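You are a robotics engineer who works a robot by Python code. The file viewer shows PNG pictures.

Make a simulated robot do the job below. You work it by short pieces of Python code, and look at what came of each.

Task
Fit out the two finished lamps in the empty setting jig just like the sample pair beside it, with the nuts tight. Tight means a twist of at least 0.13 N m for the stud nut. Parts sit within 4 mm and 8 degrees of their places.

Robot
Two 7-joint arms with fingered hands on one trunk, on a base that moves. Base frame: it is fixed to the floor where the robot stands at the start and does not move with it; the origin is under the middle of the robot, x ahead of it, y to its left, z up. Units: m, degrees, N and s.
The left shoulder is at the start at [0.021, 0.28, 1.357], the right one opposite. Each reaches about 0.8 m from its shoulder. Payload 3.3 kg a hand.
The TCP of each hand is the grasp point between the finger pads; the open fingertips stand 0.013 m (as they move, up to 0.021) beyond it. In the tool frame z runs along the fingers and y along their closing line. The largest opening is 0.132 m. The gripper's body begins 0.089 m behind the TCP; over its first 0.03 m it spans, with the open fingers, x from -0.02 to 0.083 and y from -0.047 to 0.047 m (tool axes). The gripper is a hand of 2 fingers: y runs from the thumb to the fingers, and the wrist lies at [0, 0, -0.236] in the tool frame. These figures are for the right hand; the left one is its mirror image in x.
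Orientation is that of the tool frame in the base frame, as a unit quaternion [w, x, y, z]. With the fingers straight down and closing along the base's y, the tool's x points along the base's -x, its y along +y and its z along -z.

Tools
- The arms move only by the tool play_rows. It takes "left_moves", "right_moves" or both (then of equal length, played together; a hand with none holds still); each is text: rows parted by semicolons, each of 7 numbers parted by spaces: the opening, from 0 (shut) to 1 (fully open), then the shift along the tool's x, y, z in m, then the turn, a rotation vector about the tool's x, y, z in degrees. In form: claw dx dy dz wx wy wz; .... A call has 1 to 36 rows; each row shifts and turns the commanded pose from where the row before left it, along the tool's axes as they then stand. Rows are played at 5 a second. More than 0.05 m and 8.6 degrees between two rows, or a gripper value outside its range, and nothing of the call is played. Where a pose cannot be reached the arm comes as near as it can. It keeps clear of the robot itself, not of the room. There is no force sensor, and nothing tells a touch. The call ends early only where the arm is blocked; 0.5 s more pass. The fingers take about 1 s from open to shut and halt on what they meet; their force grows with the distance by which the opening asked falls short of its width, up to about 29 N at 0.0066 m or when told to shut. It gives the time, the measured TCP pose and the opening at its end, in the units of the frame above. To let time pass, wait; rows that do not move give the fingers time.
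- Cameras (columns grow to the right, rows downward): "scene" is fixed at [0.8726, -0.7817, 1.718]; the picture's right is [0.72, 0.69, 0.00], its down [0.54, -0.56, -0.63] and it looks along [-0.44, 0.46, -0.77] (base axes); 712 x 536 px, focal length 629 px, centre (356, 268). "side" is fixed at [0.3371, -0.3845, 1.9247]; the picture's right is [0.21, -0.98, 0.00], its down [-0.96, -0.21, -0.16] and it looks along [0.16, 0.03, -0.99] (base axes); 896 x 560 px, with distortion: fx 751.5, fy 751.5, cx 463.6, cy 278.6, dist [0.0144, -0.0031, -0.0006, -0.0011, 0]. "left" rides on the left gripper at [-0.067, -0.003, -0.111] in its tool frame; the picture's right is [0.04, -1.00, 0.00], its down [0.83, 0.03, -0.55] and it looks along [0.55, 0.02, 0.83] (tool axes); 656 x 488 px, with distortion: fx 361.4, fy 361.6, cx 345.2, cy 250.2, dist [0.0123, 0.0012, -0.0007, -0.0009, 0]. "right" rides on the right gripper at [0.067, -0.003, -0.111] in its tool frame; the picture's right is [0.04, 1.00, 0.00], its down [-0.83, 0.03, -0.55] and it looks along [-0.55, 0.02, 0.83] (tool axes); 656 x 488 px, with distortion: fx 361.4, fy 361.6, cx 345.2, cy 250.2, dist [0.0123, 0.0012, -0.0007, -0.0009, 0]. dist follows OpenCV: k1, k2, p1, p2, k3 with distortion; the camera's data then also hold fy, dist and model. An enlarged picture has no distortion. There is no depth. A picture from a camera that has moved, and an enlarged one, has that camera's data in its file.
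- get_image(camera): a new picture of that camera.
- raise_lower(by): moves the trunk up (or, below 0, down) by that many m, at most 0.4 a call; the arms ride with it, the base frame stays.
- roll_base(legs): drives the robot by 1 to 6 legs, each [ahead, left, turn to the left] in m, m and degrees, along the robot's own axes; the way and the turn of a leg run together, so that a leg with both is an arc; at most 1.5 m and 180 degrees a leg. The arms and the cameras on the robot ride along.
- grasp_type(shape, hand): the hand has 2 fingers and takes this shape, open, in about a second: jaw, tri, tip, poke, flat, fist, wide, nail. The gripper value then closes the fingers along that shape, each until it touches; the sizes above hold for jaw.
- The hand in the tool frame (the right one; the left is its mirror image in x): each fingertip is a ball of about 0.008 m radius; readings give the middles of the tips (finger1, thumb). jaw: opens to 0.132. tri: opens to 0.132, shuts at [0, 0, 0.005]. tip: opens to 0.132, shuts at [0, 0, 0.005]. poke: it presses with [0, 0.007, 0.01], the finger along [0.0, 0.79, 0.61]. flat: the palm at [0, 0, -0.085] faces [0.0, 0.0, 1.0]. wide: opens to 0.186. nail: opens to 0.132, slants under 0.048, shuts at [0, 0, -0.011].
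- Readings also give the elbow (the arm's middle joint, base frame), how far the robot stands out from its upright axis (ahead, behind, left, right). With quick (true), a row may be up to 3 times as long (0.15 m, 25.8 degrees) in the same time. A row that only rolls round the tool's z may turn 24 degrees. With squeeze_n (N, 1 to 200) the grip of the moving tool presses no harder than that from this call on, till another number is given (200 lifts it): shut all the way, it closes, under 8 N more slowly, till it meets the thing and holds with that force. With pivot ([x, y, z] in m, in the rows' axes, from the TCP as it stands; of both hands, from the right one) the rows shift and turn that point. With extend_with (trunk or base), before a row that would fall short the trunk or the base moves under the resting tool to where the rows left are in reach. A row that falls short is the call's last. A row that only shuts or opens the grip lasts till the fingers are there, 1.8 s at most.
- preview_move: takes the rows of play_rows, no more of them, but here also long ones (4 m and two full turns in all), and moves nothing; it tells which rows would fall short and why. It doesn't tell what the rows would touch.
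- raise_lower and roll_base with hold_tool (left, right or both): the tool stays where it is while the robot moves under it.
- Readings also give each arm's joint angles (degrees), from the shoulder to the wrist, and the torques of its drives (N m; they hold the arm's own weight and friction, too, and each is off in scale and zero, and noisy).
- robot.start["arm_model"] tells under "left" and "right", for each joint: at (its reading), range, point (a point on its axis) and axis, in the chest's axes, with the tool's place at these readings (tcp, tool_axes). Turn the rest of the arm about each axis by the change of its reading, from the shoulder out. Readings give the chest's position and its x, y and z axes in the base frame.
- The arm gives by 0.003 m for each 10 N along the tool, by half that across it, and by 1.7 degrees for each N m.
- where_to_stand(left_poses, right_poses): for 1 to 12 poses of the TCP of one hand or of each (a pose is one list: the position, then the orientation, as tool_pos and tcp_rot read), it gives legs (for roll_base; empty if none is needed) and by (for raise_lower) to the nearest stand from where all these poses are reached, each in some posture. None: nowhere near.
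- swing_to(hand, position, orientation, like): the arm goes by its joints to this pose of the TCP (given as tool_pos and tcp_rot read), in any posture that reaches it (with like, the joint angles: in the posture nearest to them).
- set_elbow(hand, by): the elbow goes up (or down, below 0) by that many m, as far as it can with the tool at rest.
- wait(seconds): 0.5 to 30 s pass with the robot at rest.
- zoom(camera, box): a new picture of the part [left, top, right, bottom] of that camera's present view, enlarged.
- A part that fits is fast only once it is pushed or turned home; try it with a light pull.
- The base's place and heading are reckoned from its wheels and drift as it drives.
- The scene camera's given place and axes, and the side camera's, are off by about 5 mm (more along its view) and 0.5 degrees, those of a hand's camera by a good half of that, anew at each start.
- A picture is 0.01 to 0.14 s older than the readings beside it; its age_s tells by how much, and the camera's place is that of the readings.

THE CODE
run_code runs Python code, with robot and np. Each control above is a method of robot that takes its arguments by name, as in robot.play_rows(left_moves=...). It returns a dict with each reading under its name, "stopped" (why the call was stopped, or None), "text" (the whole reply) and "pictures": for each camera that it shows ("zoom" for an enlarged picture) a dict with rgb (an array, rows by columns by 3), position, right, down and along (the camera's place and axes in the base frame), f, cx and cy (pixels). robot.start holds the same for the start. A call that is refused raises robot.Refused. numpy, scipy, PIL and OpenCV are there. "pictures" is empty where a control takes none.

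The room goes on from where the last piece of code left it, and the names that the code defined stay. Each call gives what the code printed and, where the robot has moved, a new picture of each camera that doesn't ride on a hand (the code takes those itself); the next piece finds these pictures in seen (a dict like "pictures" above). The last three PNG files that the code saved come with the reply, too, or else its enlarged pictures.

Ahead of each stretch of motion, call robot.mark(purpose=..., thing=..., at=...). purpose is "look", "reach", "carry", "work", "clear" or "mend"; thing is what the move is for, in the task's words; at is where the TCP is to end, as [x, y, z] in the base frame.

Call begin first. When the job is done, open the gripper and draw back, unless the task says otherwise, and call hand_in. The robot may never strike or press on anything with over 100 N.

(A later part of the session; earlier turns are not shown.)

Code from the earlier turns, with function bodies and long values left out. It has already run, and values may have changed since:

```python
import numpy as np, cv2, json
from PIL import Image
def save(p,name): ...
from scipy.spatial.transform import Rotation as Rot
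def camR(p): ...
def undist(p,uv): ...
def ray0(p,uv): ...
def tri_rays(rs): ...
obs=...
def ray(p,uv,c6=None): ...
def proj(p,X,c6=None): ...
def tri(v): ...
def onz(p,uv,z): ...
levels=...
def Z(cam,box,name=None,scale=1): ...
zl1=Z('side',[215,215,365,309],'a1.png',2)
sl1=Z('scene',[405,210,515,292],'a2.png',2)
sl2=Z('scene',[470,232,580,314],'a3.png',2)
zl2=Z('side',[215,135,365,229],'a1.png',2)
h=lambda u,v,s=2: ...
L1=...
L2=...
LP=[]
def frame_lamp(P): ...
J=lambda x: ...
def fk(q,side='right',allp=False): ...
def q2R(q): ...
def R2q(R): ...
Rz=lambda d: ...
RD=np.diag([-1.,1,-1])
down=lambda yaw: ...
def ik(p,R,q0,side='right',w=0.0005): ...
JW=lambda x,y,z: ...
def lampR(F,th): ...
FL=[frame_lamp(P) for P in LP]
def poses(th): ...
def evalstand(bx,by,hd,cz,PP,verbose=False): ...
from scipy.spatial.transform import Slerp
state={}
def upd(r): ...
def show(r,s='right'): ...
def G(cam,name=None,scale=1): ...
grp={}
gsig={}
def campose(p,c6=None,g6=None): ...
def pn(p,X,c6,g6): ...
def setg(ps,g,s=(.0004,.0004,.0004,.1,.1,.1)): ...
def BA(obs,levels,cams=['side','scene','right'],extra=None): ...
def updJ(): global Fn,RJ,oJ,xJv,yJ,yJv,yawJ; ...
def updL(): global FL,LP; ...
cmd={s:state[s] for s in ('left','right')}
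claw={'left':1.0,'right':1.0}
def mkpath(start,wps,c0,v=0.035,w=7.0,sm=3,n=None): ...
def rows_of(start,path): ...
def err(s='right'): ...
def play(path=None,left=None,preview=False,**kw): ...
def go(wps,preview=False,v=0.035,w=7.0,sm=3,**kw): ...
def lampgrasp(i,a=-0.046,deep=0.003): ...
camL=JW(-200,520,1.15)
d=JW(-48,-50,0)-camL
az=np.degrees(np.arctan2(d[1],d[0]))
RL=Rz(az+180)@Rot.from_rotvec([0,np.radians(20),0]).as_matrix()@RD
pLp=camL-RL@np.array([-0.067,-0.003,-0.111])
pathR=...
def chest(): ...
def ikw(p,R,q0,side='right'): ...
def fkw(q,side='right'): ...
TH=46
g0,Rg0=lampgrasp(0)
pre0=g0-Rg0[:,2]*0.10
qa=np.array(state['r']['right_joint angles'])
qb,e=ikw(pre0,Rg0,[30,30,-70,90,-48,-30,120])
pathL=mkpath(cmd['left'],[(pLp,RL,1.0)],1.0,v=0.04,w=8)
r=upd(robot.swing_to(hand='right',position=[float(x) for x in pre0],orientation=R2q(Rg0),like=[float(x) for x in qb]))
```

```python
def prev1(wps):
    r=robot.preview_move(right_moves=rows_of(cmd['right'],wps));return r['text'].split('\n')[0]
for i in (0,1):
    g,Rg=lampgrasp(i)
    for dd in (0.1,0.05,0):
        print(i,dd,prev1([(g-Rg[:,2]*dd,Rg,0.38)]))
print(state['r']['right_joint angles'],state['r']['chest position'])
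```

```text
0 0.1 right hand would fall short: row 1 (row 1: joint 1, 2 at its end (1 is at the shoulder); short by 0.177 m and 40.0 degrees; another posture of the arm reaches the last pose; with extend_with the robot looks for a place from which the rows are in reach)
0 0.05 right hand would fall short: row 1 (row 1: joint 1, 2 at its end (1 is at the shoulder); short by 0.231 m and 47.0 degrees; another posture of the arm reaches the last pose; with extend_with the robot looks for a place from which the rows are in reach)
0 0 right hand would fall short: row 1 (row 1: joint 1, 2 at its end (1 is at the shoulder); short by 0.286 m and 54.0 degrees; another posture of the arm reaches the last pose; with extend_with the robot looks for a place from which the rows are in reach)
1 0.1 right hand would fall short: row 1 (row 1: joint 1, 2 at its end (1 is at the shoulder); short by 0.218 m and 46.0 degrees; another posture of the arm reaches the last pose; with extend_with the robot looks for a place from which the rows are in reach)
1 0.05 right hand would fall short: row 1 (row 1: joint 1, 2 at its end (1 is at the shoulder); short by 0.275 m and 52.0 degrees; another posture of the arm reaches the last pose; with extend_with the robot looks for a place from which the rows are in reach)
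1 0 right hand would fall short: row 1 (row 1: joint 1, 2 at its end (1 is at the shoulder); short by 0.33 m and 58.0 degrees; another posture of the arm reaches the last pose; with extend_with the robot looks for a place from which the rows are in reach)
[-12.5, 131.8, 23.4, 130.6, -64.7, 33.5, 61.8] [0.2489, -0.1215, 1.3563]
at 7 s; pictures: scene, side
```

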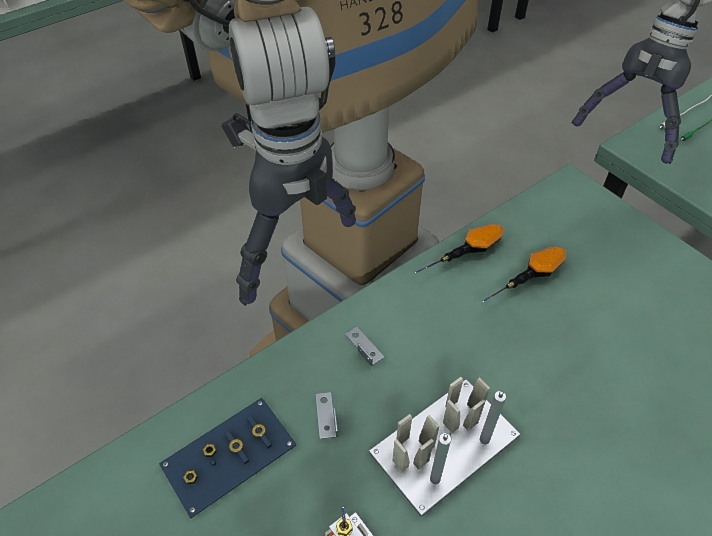

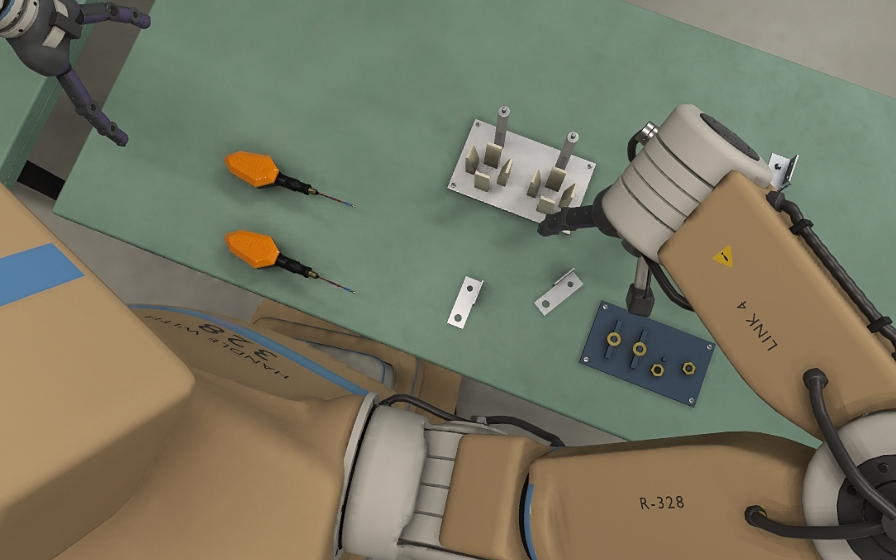

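```python
qa=np.array(state['r']['right_joint angles'])
cands=[]
for name,p,R in [('near',g0-Rg0[:,2]*0.16+[0.04,0,0],Rg0),('far',lampgrasp(1)[0]-lampgrasp(1)[1][:,2]*0.2+[-0.02,0,0.01],lampgrasp(1)[1])]:
    qb,e=ikw(p,R,[30,40,-70,100,-48,-30,120]);print(name,np.round(qb),e);cands.append((p,R,qb))
    for t in np.linspace(0,1,9):
        pp,RR,pts=fkw(qa+(qb-qa)*t);print(round(t,2),pp,'finger',pp+RR[:,1]*0.083,'dev',round(np.linalg.norm(pp-(cmd['right'][0]*(1-t)+p*t)),3))
```

```text
near [ 28.  40. -62. 122. -53. -32. 145.] 0.00012145576459960178
0.0 [ 0.5189 -0.4996  1.1994] finger [ 0.518  -0.4167  1.1993] dev 0.004
0.12 [ 0.5298 -0.5194  1.1666] finger [ 0.5559 -0.4415  1.1779] dev 0.057
0.25 [ 0.5361 -0.5238  1.1242] finger [ 0.5841 -0.4598  1.1462] dev 0.102
0.38 [ 0.5399 -0.5084  1.0763] finger [ 0.6035 -0.4634  1.1048] dev 0.129
0.5 [ 0.5415 -0.4716  1.0288] finger [ 0.615  -0.4464  1.058 ] dev 0.137
0.62 [ 0.5403 -0.4151  0.988 ] finger [ 0.6192 -0.4071  1.0127] dev 0.125
0.75 [ 0.534  -0.344   0.9587] finger [ 0.6152 -0.3485  0.9755] dev 0.095
0.88 [ 0.5202 -0.2654  0.9429] finger [ 0.6019 -0.2775  0.951 ] dev 0.052
1.0 [ 0.4974 -0.1873  0.9397] finger [ 0.5788 -0.2031  0.9404] dev 0.0
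far [ 54.  39. -76. 115. -52. -18. 156.] 9.054831616917256e-05
0.0 [ 0.5189 -0.4996  1.1994] finger [ 0.518  -0.4167  1.1993] dev 0.004
0.12 [ 0.5318 -0.5208  1.1758] finger [ 0.5614 -0.4445  1.1893] dev 0.059
0.25 [ 0.543  -0.5238  1.1408] finger [ 0.5953 -0.465   1.1669] dev 0.102
0.38 [ 0.5553 -0.5039  1.0996] finger [ 0.6222 -0.4673  1.1324] dev 0.124
0.5 [ 0.5684 -0.4602  1.0597] finger [ 0.6436 -0.4445  1.0912] dev 0.125
0.62 [ 0.5791 -0.397   1.0272] finger [ 0.6585 -0.3966  1.0513] dev 0.107
0.75 [ 0.5827 -0.3223  1.0048] finger [ 0.664  -0.3306  1.0191] dev 0.075
0.88 [ 0.5761 -0.2466  0.9911] finger [ 0.6581 -0.2585  0.9963] dev 0.037
1.0 [ 0.5606 -0.1806  0.9812] finger [ 0.6426 -0.1934  0.9809] dev 0.0
at 7 s; pictures: none, as the robot has not moved
```

```python
for i,(p,R,qb) in enumerate(cands):
    try:
        robot.mark(purpose='reach',thing='first lamp',at=[float(x) for x in lampgrasp(i)[0]])
        r=upd(robot.swing_to(hand='right',position=[float(x) for x in p],orientation=R2q(R),like=[float(x) for x in qb]))
        cmd['right']=(p,R);show(r);print(i,err(),r['chest position']);first=i;break
    except robot.Refused as e: print(i,e)
pr2=G('right','a1.png',2);pl2=G('left','a2.png',2)
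```

```text
0 it found no way there; nothing moved
1 it found no way there; nothing moved
at 7 s; pictures: scene, side, a1.png, a2.png
```

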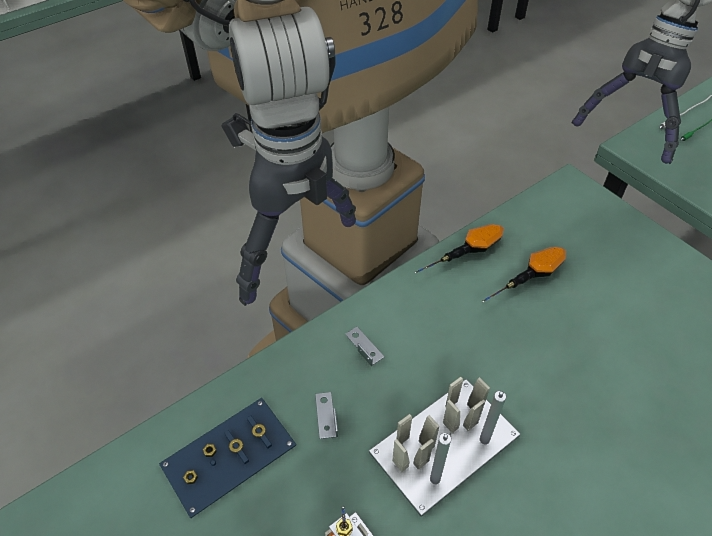

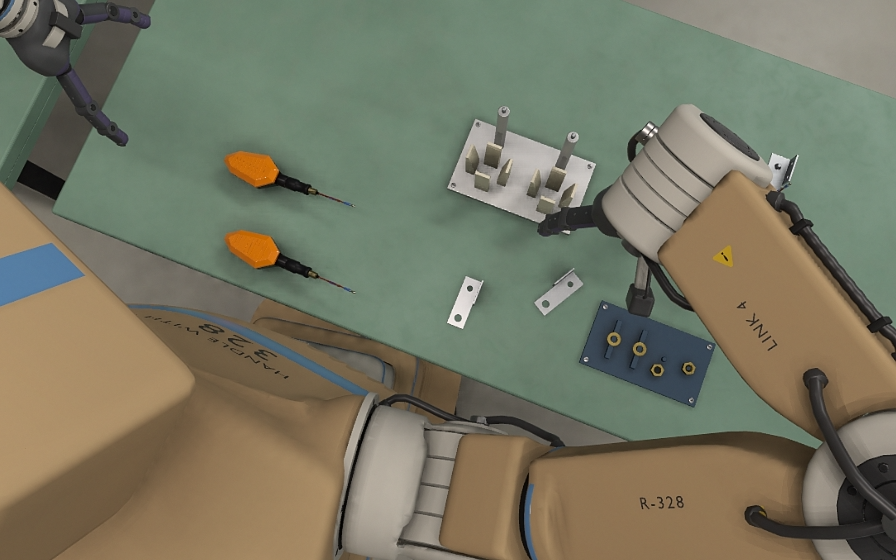

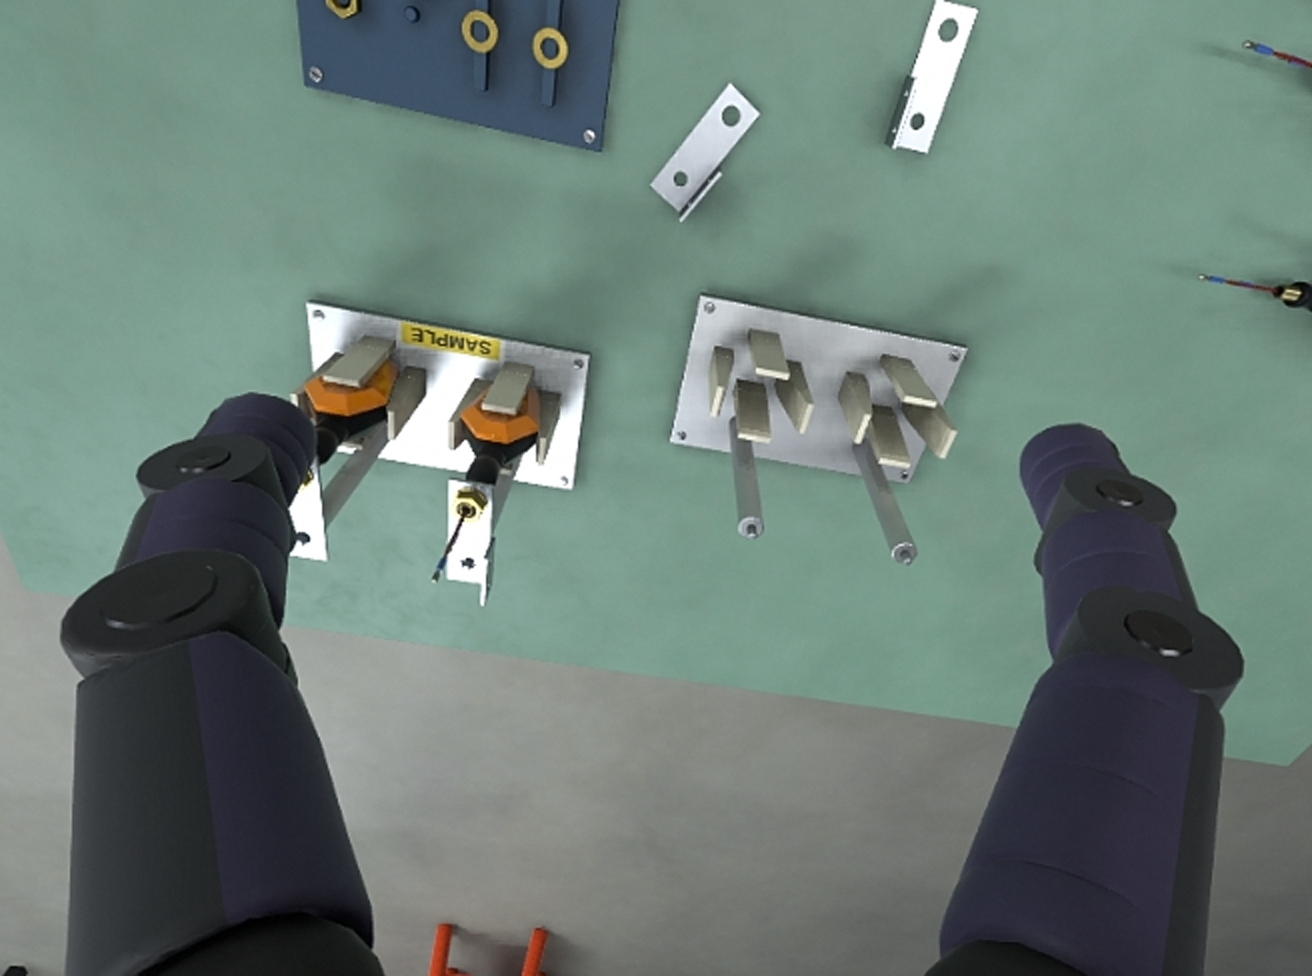

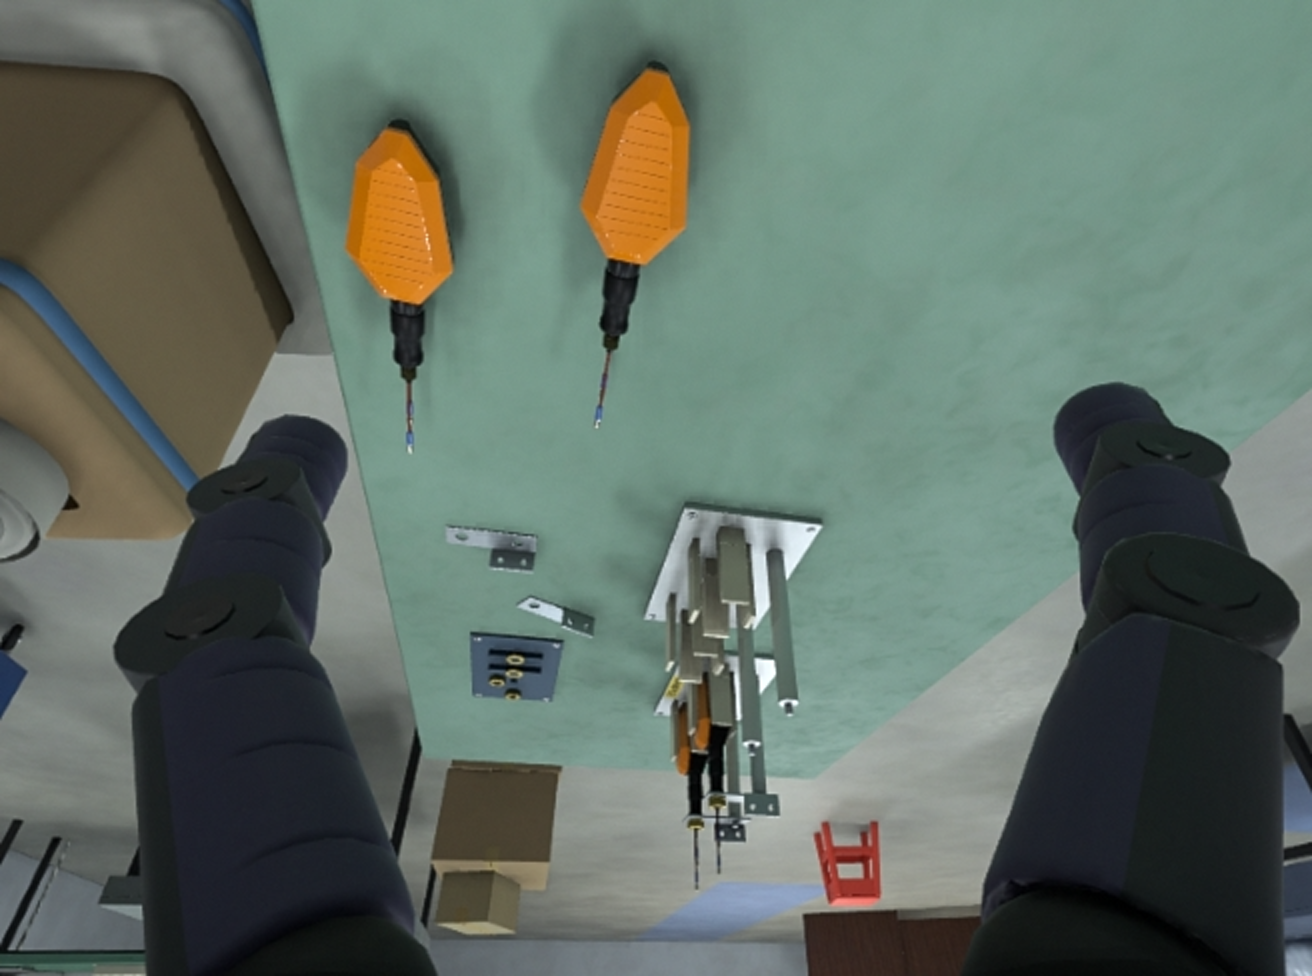

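```python
def jointpath(qa,qb,p_end,R_end,c0,c1,n):
    p0,R0=cmd['right'];f0=fkw(qa);f1=fkw(qb);out=[]
    for k in range(1,n+1):
        u=k/n;t=0.5*u+0.5*(3*u*u-2*u**3)
        p,R,_=fkw(qa+(qb-qa)*t)
        p=p+(1-t)*(p0-f0[0])+t*(p_end-f1[0])
        R=Rot.from_rotvec((1-t)*Rot.from_matrix(R0@f0[1].T).as_rotvec()+t*Rot.from_matrix(R_end@f1[1].T).as_rotvec()).as_matrix()@R
        out.append((p,R,c0+(c1-c0)*t))
    return out
def prevp(path):
    r=robot.preview_move(right_moves=rows_of(cmd['right'],path));return r['text'].split('\n')[0]
pre0=g0-Rg0[:,2]*0.07
for seed in ([30,30,-70,90,-48,-30,120],):
    qb,e=ikw(pre0,Rg0,seed)
    pth=jointpath(qa,qb,pre0,Rg0,1,0.38,24);print(np.round(qb),prevp(pth))
p,R,qb2=cands[1];pth2=jointpath(qa,qb2,p,R,1,0.38,24);print(prevp(pth2))
for dq in (20,40,60):
    qm=np.array([qa[0]+dq,75,qa[2]-dq*1.5,115,-55,5,80.]);p,R,_=fkw(qm)
    pa=jointpath(qa,qm,p,R,1,0.7,12);sv=cmd['right'];cmd['right']=(p,R);pb=jointpath(qm,qb,pre0,Rg0,0.7,0.38,16);cmd['right']=sv
    print(dq,p,prevp(pa+pb))
```

```text
[ 16.  29. -64. 108. -38. -39. 123.] right hand would fall short: row 14, 15, 16, 17, 18, 19, 20, 21, 22, 23, 24 (row 14: joint 1 at its end (1 is at the shoulder); short by 0.016 m and 3.0 degrees; another posture of the arm reaches the last pose; with extend_with the robot looks for a place from which the rows are in reach)
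every row is in reach
20 [ 0.645  -0.4556  1.0858] right hand would fall short: row 17, 18, 19, 20, 21, 22, 23, 24, 25, 26, 27, 28 (row 17: joint 1 at its end (1 is at the shoulder); short by 0.006 m and 1.0 degrees; another posture of the arm reaches the last pose; with extend_with the robot looks for a place from which the rows are in reach)
40 [ 0.603  -0.4223  1.0313] every row is in reach
60 [ 0.5503 -0.4184  0.9845] every row is in reach
at 7 s; pictures: scene, side
```

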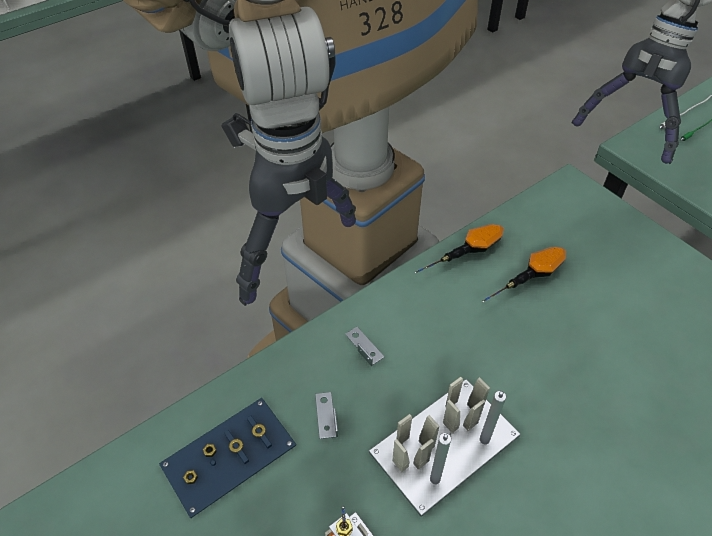

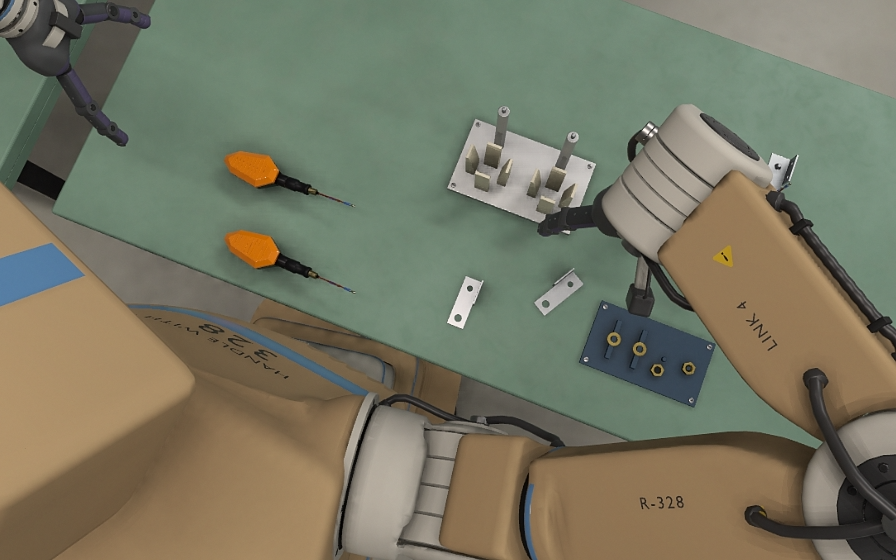

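```python
g1,Rg1=lampgrasp(1);pre1=g1-Rg1[:,2]*0.07
p,R,qb2=cands[1]
raw=jointpath(qa,qb2,p,R,1,0.42,10)
pth=mkpath(cmd['right'],[x for x in raw[:9]]+[(g1-Rg1[:,2]*0.13,Rg1,0.38),(pre1,Rg1,0.38,0.025)],1.0,v=0.04,w=7.5)
print(len(pth))
for x in pth[::2]: print(x[0],round(x[2],2))
t=prevp(pth+[(g1,Rg1,0.38)]);print(t)
if t.startswith('every'):
    robot.mark(purpose='reach',thing='first lamp',at=[float(x) for x in g1])
    r=play(pth)
    pr2=G('right','a1.png',2)
    for k in LP[1]: print(k,np.round(proj(pr2,LP[1][k])*2))
```

```text
25
[ 0.5216 -0.5046  1.1964] 1.0
[ 0.5278 -0.515   1.1859] 0.96
[ 0.5353 -0.5241  1.1679] 0.91
[ 0.543  -0.5249  1.1437] 0.86
[ 0.5519 -0.5135  1.1139] 0.81
[ 0.5626 -0.4847  1.0796] 0.75
[ 0.5742 -0.4311  1.0437] 0.68
[ 0.5814 -0.3581  1.0149] 0.6
[ 0.5793 -0.2806  0.9969] 0.52
[ 0.5742 -0.2074  0.9746] 0.45
[ 0.584  -0.1499  0.9269] 0.4
[ 0.5909 -0.1131  0.8852] 0.38
[ 0.5928 -0.1007  0.8694] 0.38
right hand would fall short: row 17, 18, 19, 20, 21, 22, 23, 24, 25, 26 (row 17: joint 1, 2 at its end (1 is at the shoulder); short by 0.024 m and 2.0 degrees; another posture of the arm reaches the last pose; with extend_with the robot looks for a place from which the rows are in reach)
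at 7 s; pictures: scene, side
```

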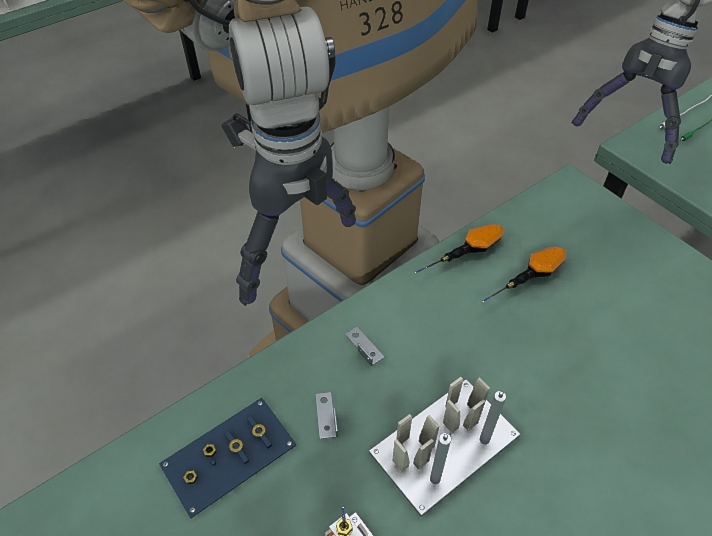

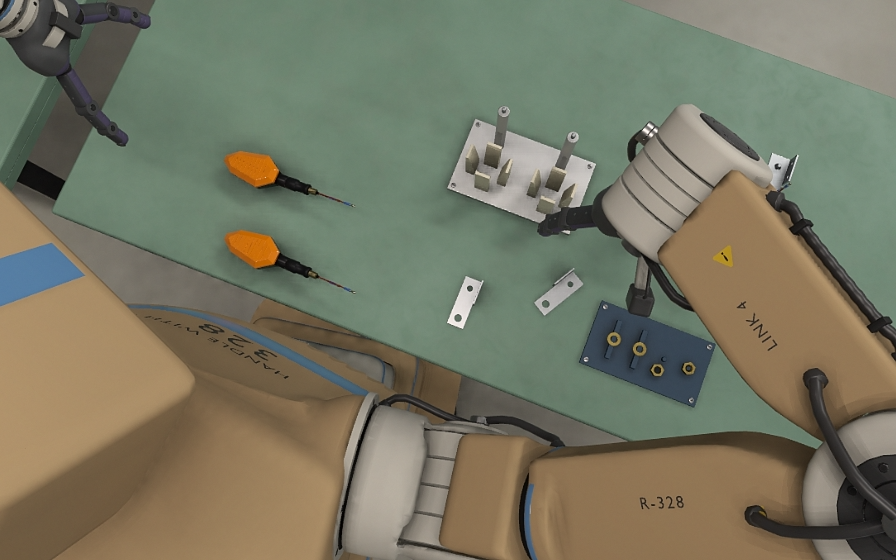

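```python
def variant(dq,q2,n1=12,n2=15):
    qm=np.array([qa[0]+dq,q2,qa[2]-dq*1.5,115,-55,5,80.]);p,R,_=fkw(qm)
    pa=jointpath(qa,qm,p,R,1,0.7,4);sv=cmd['right'];cmd['right']=(p,R)
    qb,e=ikw(g0-Rg0[:,2]*0.12,Rg0,[30,30,-70,90,-48,-30,120])
    pb=jointpath(qm,qb,g0-Rg0[:,2]*0.12,Rg0,0.7,0.38,4);cmd['right']=sv
    return mkpath(cmd['right'],pa+pb+[(pre0,Rg0,0.38,0.025)],1.0,v=0.04,w=7.5,sm=4)
res={}
for dq,q2 in ((50,75),(55,80),(60,75),(65,80)):
    pth=variant(dq,q2);res[dq]=(pth,prevp(pth+[(g0,Rg0,0.38)]));print(dq,len(pth),res[dq][1])
if all(res[d][1].startswith('every') for d in (55,60)):
    pth=res[60][0]
    for x in pth[::3]: print(x[0],round(x[2],2))
    robot.mark(purpose='reach',thing='first lamp',at=[float(x) for x in g0])
    r=play(pth)
    pr2=G('right','a1.png',2)
    for k in LP[0]: print(k,np.round(proj(pr2,LP[0][k])*2))
```

```text
50 23 right hand would fall short: row 13, 14, 15, 16, 17, 18, 19, 20, 21, 22, 23, 24 (row 13: joint 1 at its end (1 is at the shoulder); short by 0.003 m and 0.0 degrees; another posture of the arm reaches the last pose; with extend_with the robot looks for a place from which the rows are in reach)
55 24 every row is in reach
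60 24 every row is in reach
65 24 every row is in reach
[ 0.5211 -0.505   1.1962] 1.0
[ 0.5266 -0.5283  1.1744] 0.95
[ 0.5341 -0.5334  1.1168] 0.87
[ 0.5447 -0.4779  1.0353] 0.77
[ 0.5425 -0.3857  0.9655] 0.66
[ 0.5135 -0.2848  0.9219] 0.53
[ 0.4775 -0.1949  0.9071] 0.42
[ 0.4668 -0.1414  0.8806] 0.38
stopped None t 12.5 right [0.4691, -0.1313, 0.8691] [-0.205, 0.728, 0.603, 0.255] w 0.0498 q [4.4, 22.2, -46.7, 108.0, -47.7, -43.6, 114.1]
  err [ 0.5  1.2 -0.1] [-0.18 -0.04  0.12]
tFs [710. 191.]
tNs [660. 188.]
tFw [760. 133.]
tNw [613. 125.]
tFn [729. -29.]
tNn [654. -35.]
oFs [723. 235.]
oNs [644. 231.]
oFw [790. 154.]
oNw [581. 144.]
oFn [759.  -7.]
oFt [709. -65.]
oNt [676. -67.]
stud [674. 502.]
tip [665. 787.]
tip2 [669. 670.]
neck [681. 312.]
at 12 s; pictures: scene, side, a1.png
```

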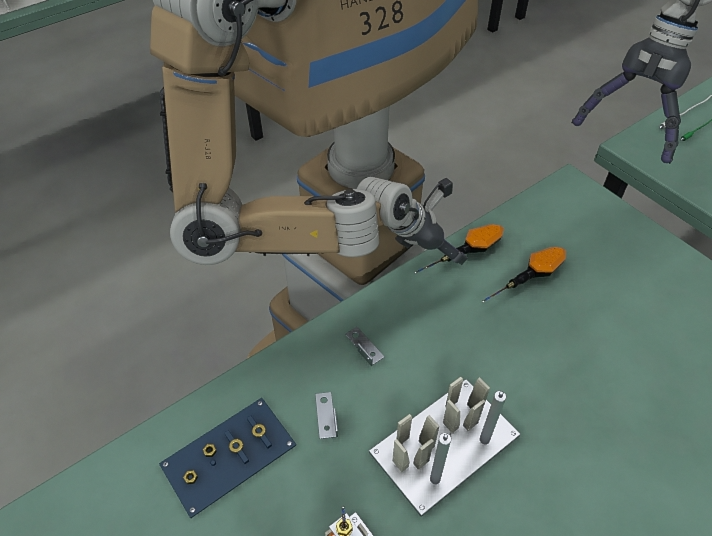

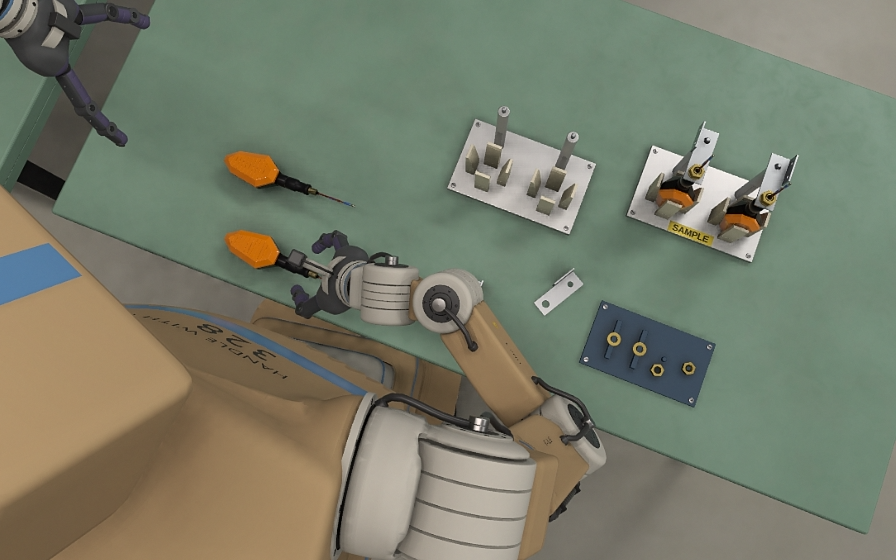

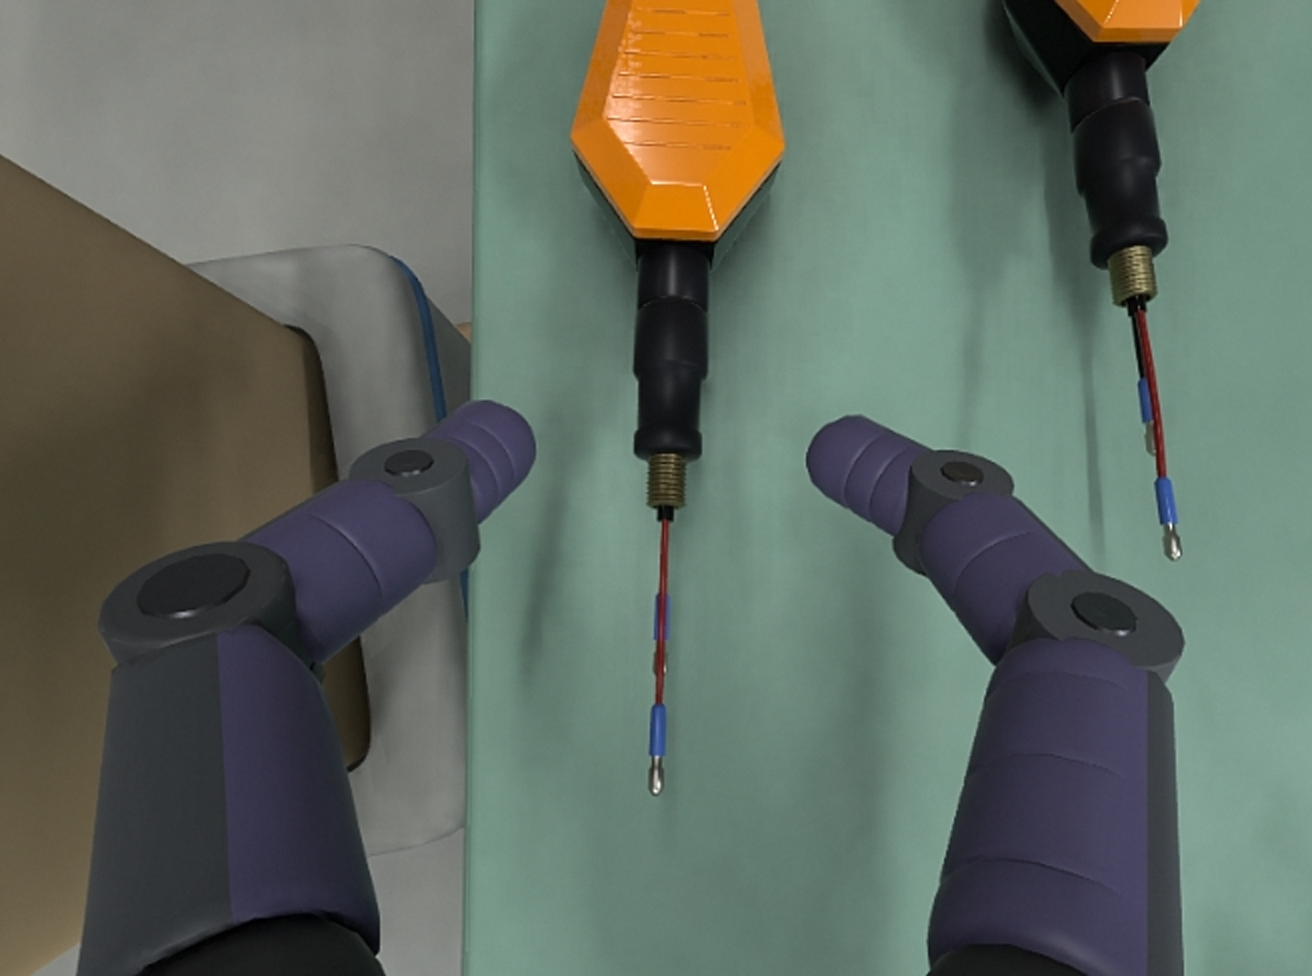

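```python
def box_at(cam,P,half,p0=None):
    p0=p0 or G(cam);uv=proj(p0,np.array(P));H,Wd=p0['rgb'].shape[:2];hh=half*H/Wd
    x0=min(max(uv[0]-half,0),Wd-2*half);y0=min(max(uv[1]-hh,0),H-2*hh)
    return [x0,y0,x0+2*half,y0+2*hh]
def ZP(cam,P,half,name=None,scale=1): return Z(cam,box_at(cam,P,half),name,scale)
lz=ZP('left',state['right'][0]-Rg0[:,2]*0.02,90,'a1.png',1.5)
print(state['r']['right_fingertips'])
pr2['sg']=0.4;setg([pr2],'g2')
for i,(L,a,b) in enumerate(((L1,zl1,sl1),(L2,zl2,sl2))):
    for k in ('tFs','tNs','tFw','tNw','oFs','oNs','tip'):
        obs['L%d'%i+k]=[(a,h(*L[k][0])),(b,h(*L[k][1]))]
for k in ('l1tip','l2tip','l1stud','l2stud'): obs.pop(k,None)
for k,uv in {'L0tFs':(705,184),'L0tNs':(653,183),'L0tFw':(754,126),'L0tNw':(607,119),'L0oFs':(717,231),'L0oNs':(637,227),'L0tip':(655,795),'L1tip':(1175,560)}.items(): obs[k].append((pr2,h(*uv)))
X=BA(obs,levels);updJ();updL()
```

```text
[[0.0004, 0.0326, 0.0044], [-0.0001, -0.0338, 0.0054]]
side [ 3.9826 -1.7855  1.3465] [ 0.1316 -0.0044  0.2839]
scene [-0.934   2.1115  4.4991] [-0.1032  0.265   0.0711]
right [ 3.1497  0.7996 -3.5926] [ 0.2186  0.1452 -0.149 ]
g0 [ 3.0802 -1.5662  0.3199] [ 0.0666 -0.0682  0.2261]
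g1 [-0.0904  0.065  -0.0897] [-0.0208  0.0047 -0.0826]
g2 [ 0.0467 -0.0222 -0.0882] [0.0303 0.0121 0.0561]
jig [ 0.7302 -0.3578  0.    ] -8.867426998137548 [  -0.1 -100.1  948.3] [-85.   42.  810.6] [  19.1 -142.   810.7]
[ 0.4679 -0.138   0.8286] [ 0.4777 -0.0891  0.8224]
[ 0.5906 -0.1063  0.8287] [ 0.5987 -0.057   0.8229]
at 12 s; pictures: a1.png
```

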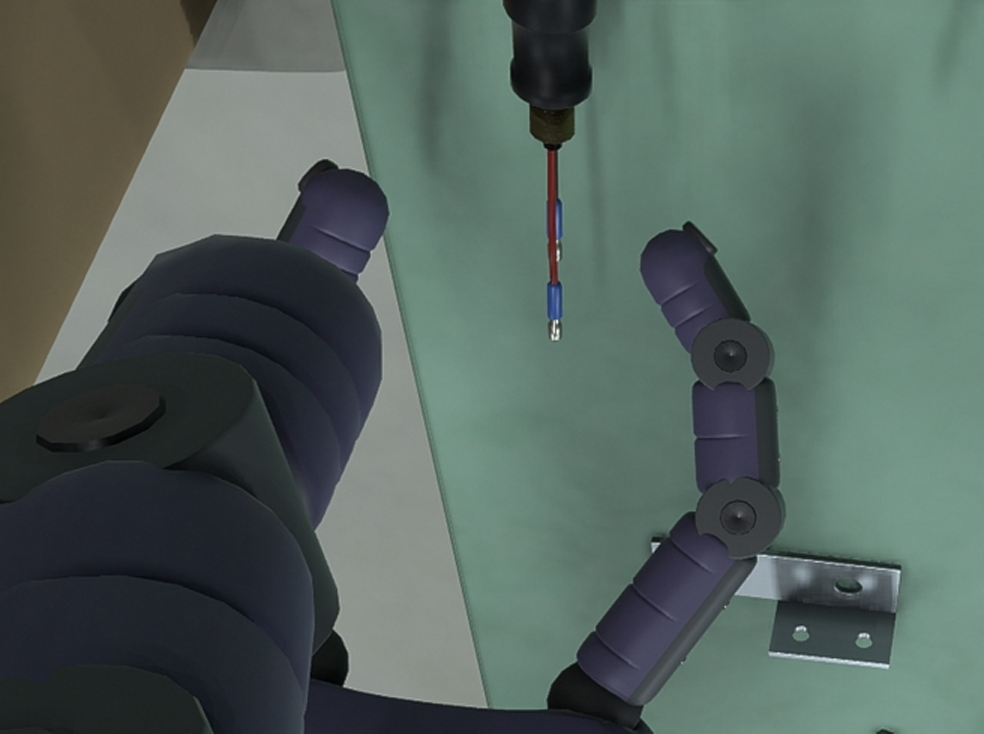

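```python
AG=-0.054
g0,Rg0=lampgrasp(0,AG,-0.004)
print(g0)
robot.mark(purpose='reach',thing='first lamp',at=[float(x) for x in g0])
r=go([(g0-Rg0[:,2]*0.02,Rg0,0.3,0.025),(g0,Rg0,0.27,0.012)],sm=2)
pr3=G('right','a1.png',1.5)
print(proj(pr3,LP[0]['stud'])*1.5,proj(pr3,LP[0]['oFs'])*1.5,proj(pr3,LP[0]['oNs'])*1.5, proj(pr3,LP[0]['tip'])*1.5)
tipc=state['right'][0]+state['right'][1][:,2]*0.005
print('tip centre in lamp frame',(tipc-LP[0]['stud'])@FL[0]*1000)
```

```text
[ 0.4777 -0.0879  0.8249]
stopped None t 13.8 right [0.4767, -0.0861, 0.826] [-0.205, 0.728, 0.603, 0.255] w 0.035 q [5.9, 13.7, -51.6, 91.9, -35.4, -40.5, 101.1]
  err [-1.   1.8  1.1] [-0.19 -0.1   0.16]
[493.4354 558.7298] [546.1278 280.1649] [462.5926 276.8512] [480.9574 897.0933]
tip centre in lamp frame [  0.9369   1.3477 -56.0872]
at 14 s; pictures: scene, side, a1.png
```

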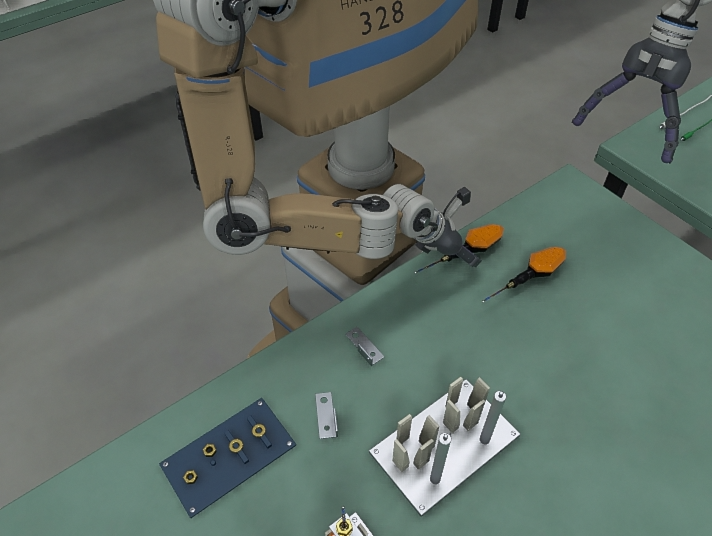

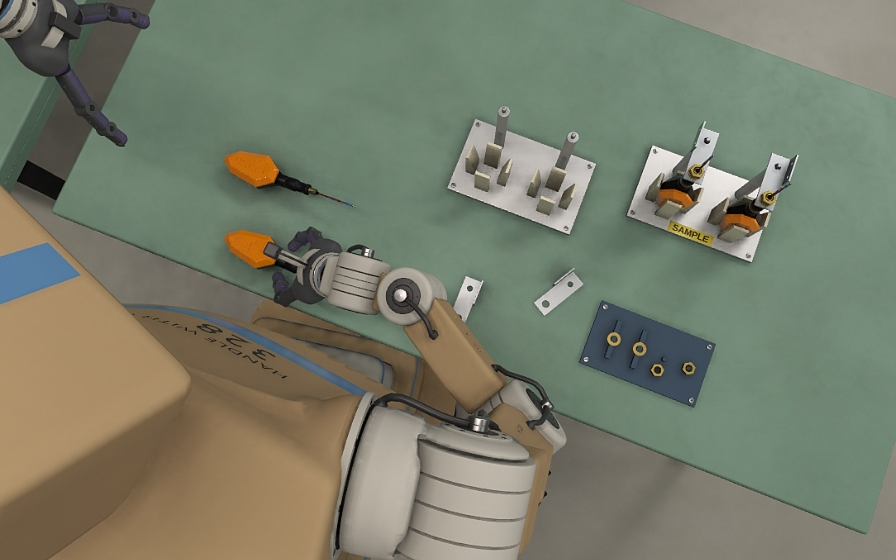

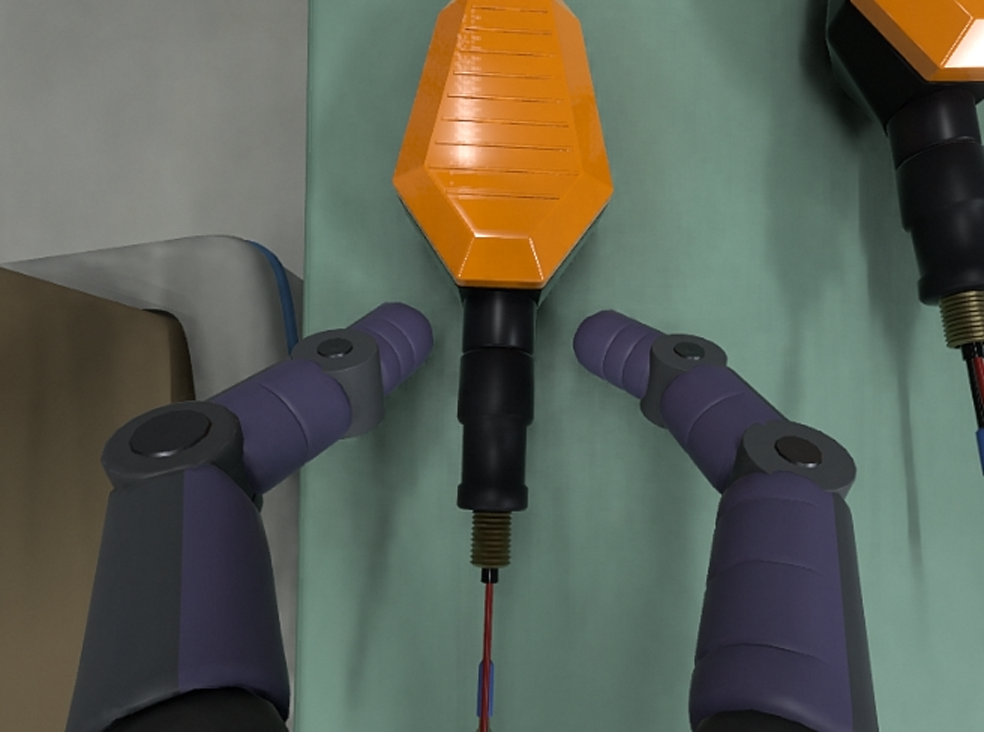

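```python
pr3['sg']=0.4;setg([pr3],'g3',(.0007,.0007,.0007,.12,.12,.12))
for g in ('g1','g2'): gsig[g]=gsig['g3']
for k,uv in {'L0tFs':(529,238),'L0tNs':(476,236),'L0tFw':(580,173),'L0tNw':(425,166),'L0oFs':(542,281),'L0oNs':(458,277)}.items(): obs[k].append((pr3,h(*uv,1.5)))
X=BA(obs,levels);updJ();updL()
tipc=state['right'][0]+grp['g3'][:3]+state['right'][1][:,2]*0.005
print('tip centre in lamp frame',(tipc-LP[0]['stud'])@FL[0]*1000)
ft=np.array(state['r']['right_fingertips']);print(ft)
for f in ft: print(proj(pr3,state['right'][0]+grp['g3'][:3]+state['right'][1]@f)*1.5)
sz=ZP('scene',tipc,45,'a1.png',1.5)
lz=ZP('left',tipc,70,'a2.png',1.5)
```

```text
side [ 4.1726 -1.5521  1.5816] [0.134  0.0151 0.3208]
scene [-0.7673  2.0368  4.9593] [-0.1132  0.2859  0.1022]
right [ 3.0702  0.8114 -3.6482] [ 0.2182  0.1096 -0.139 ]
g0 [ 2.9605 -1.7011  0.2815] [ 0.0584 -0.061   0.2388]
g1 [-0.2668  0.206  -0.2266] [-0.0354  0.0051 -0.074 ]
g2 [-0.292  -0.0506 -0.0825] [0.0572 0.0529 0.1005]
g3 [ 0.4422 -0.0196 -0.1664] [-0.0182 -0.0282 -0.0561]
big L0tFw [2.1 0.5 0.2 0.4]
jig [ 0.7298 -0.3575  0.    ] -8.83124407807525 [  -0.1 -100.1  948.4] [-85.   42.  810.7] [  19.1 -141.9  810.8]
[ 0.4674 -0.138   0.8288] [ 0.4772 -0.0891  0.8226]
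[ 0.5901 -0.1062  0.8288] [ 0.5982 -0.057   0.8231]
tip centre in lamp frame [  0.6279   0.4149 -56.2671]
[[ 0.0004  0.0249  0.0055]
 [ 0.0006 -0.0252  0.0035]]
[594.1595 327.1928]
[394.7748 323.6686]
at 14 s; pictures: a1.png, a2.png
```

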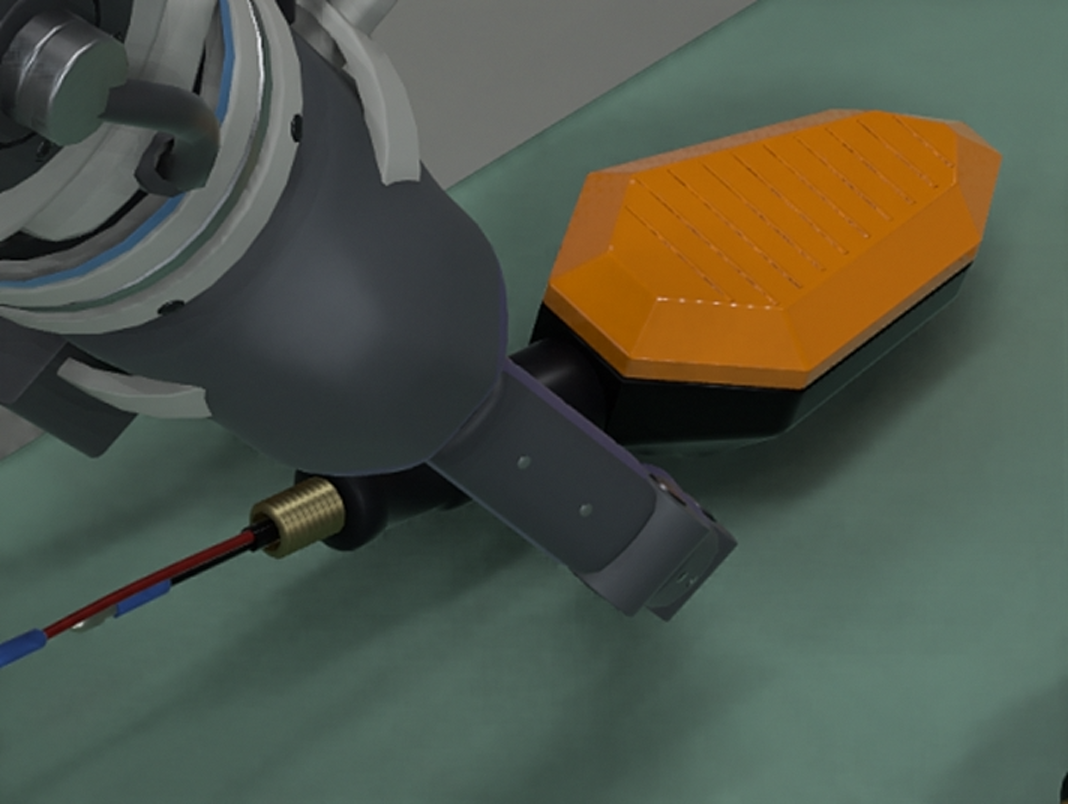

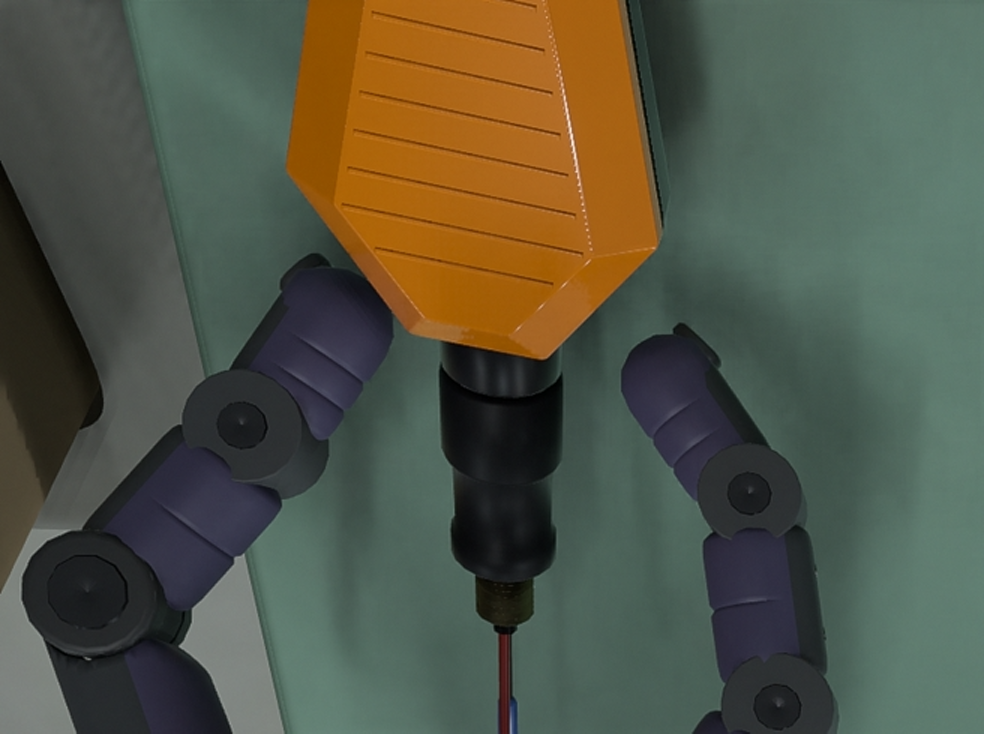

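```python
def grip(c,n=1,**kw):
    return play([(cmd['right'][0],cmd['right'][1],c)]*n,**kw)
r=grip(0.0)
pr4=G('right')
robot.mark(purpose='carry',thing='first lamp to the right nest',at=[float(x) for x in JW(-48,-100,0.906)])
r=go([(g0+[0.008,-0.012,0.07],Rg0,0)],v=0.025,sm=2)
pr5=G('right')
Image.fromarray(np.hstack([pr4['rgb'],pr5['rgb']])).save('a1.png');print(r['right_fingertips'])
```

```text
stopped None t 15.4 right [0.4767, -0.0863, 0.826] [-0.205, 0.728, 0.603, 0.255] w 0.0149 q [5.8, 13.7, -51.6, 92.0, -35.3, -40.5, 101.1]
  err [-1.   1.6  1.1] [-0.19 -0.1   0.16]
stopped None t 16.8 right [0.4868, -0.0998, 0.8969] [-0.203, 0.728, 0.602, 0.257] w 0.0149 q [9.2, 15.4, -45.8, 107.2, -55.8, -48.7, 121.6]
  err [1.1 0.1 2. ] [-0.19 -0.38 -0.03]
[[0.0, 0.0115, 0.0036], [0.0001, -0.0145, 0.0044]]
at 17 s; pictures: scene, side, a1.png
```

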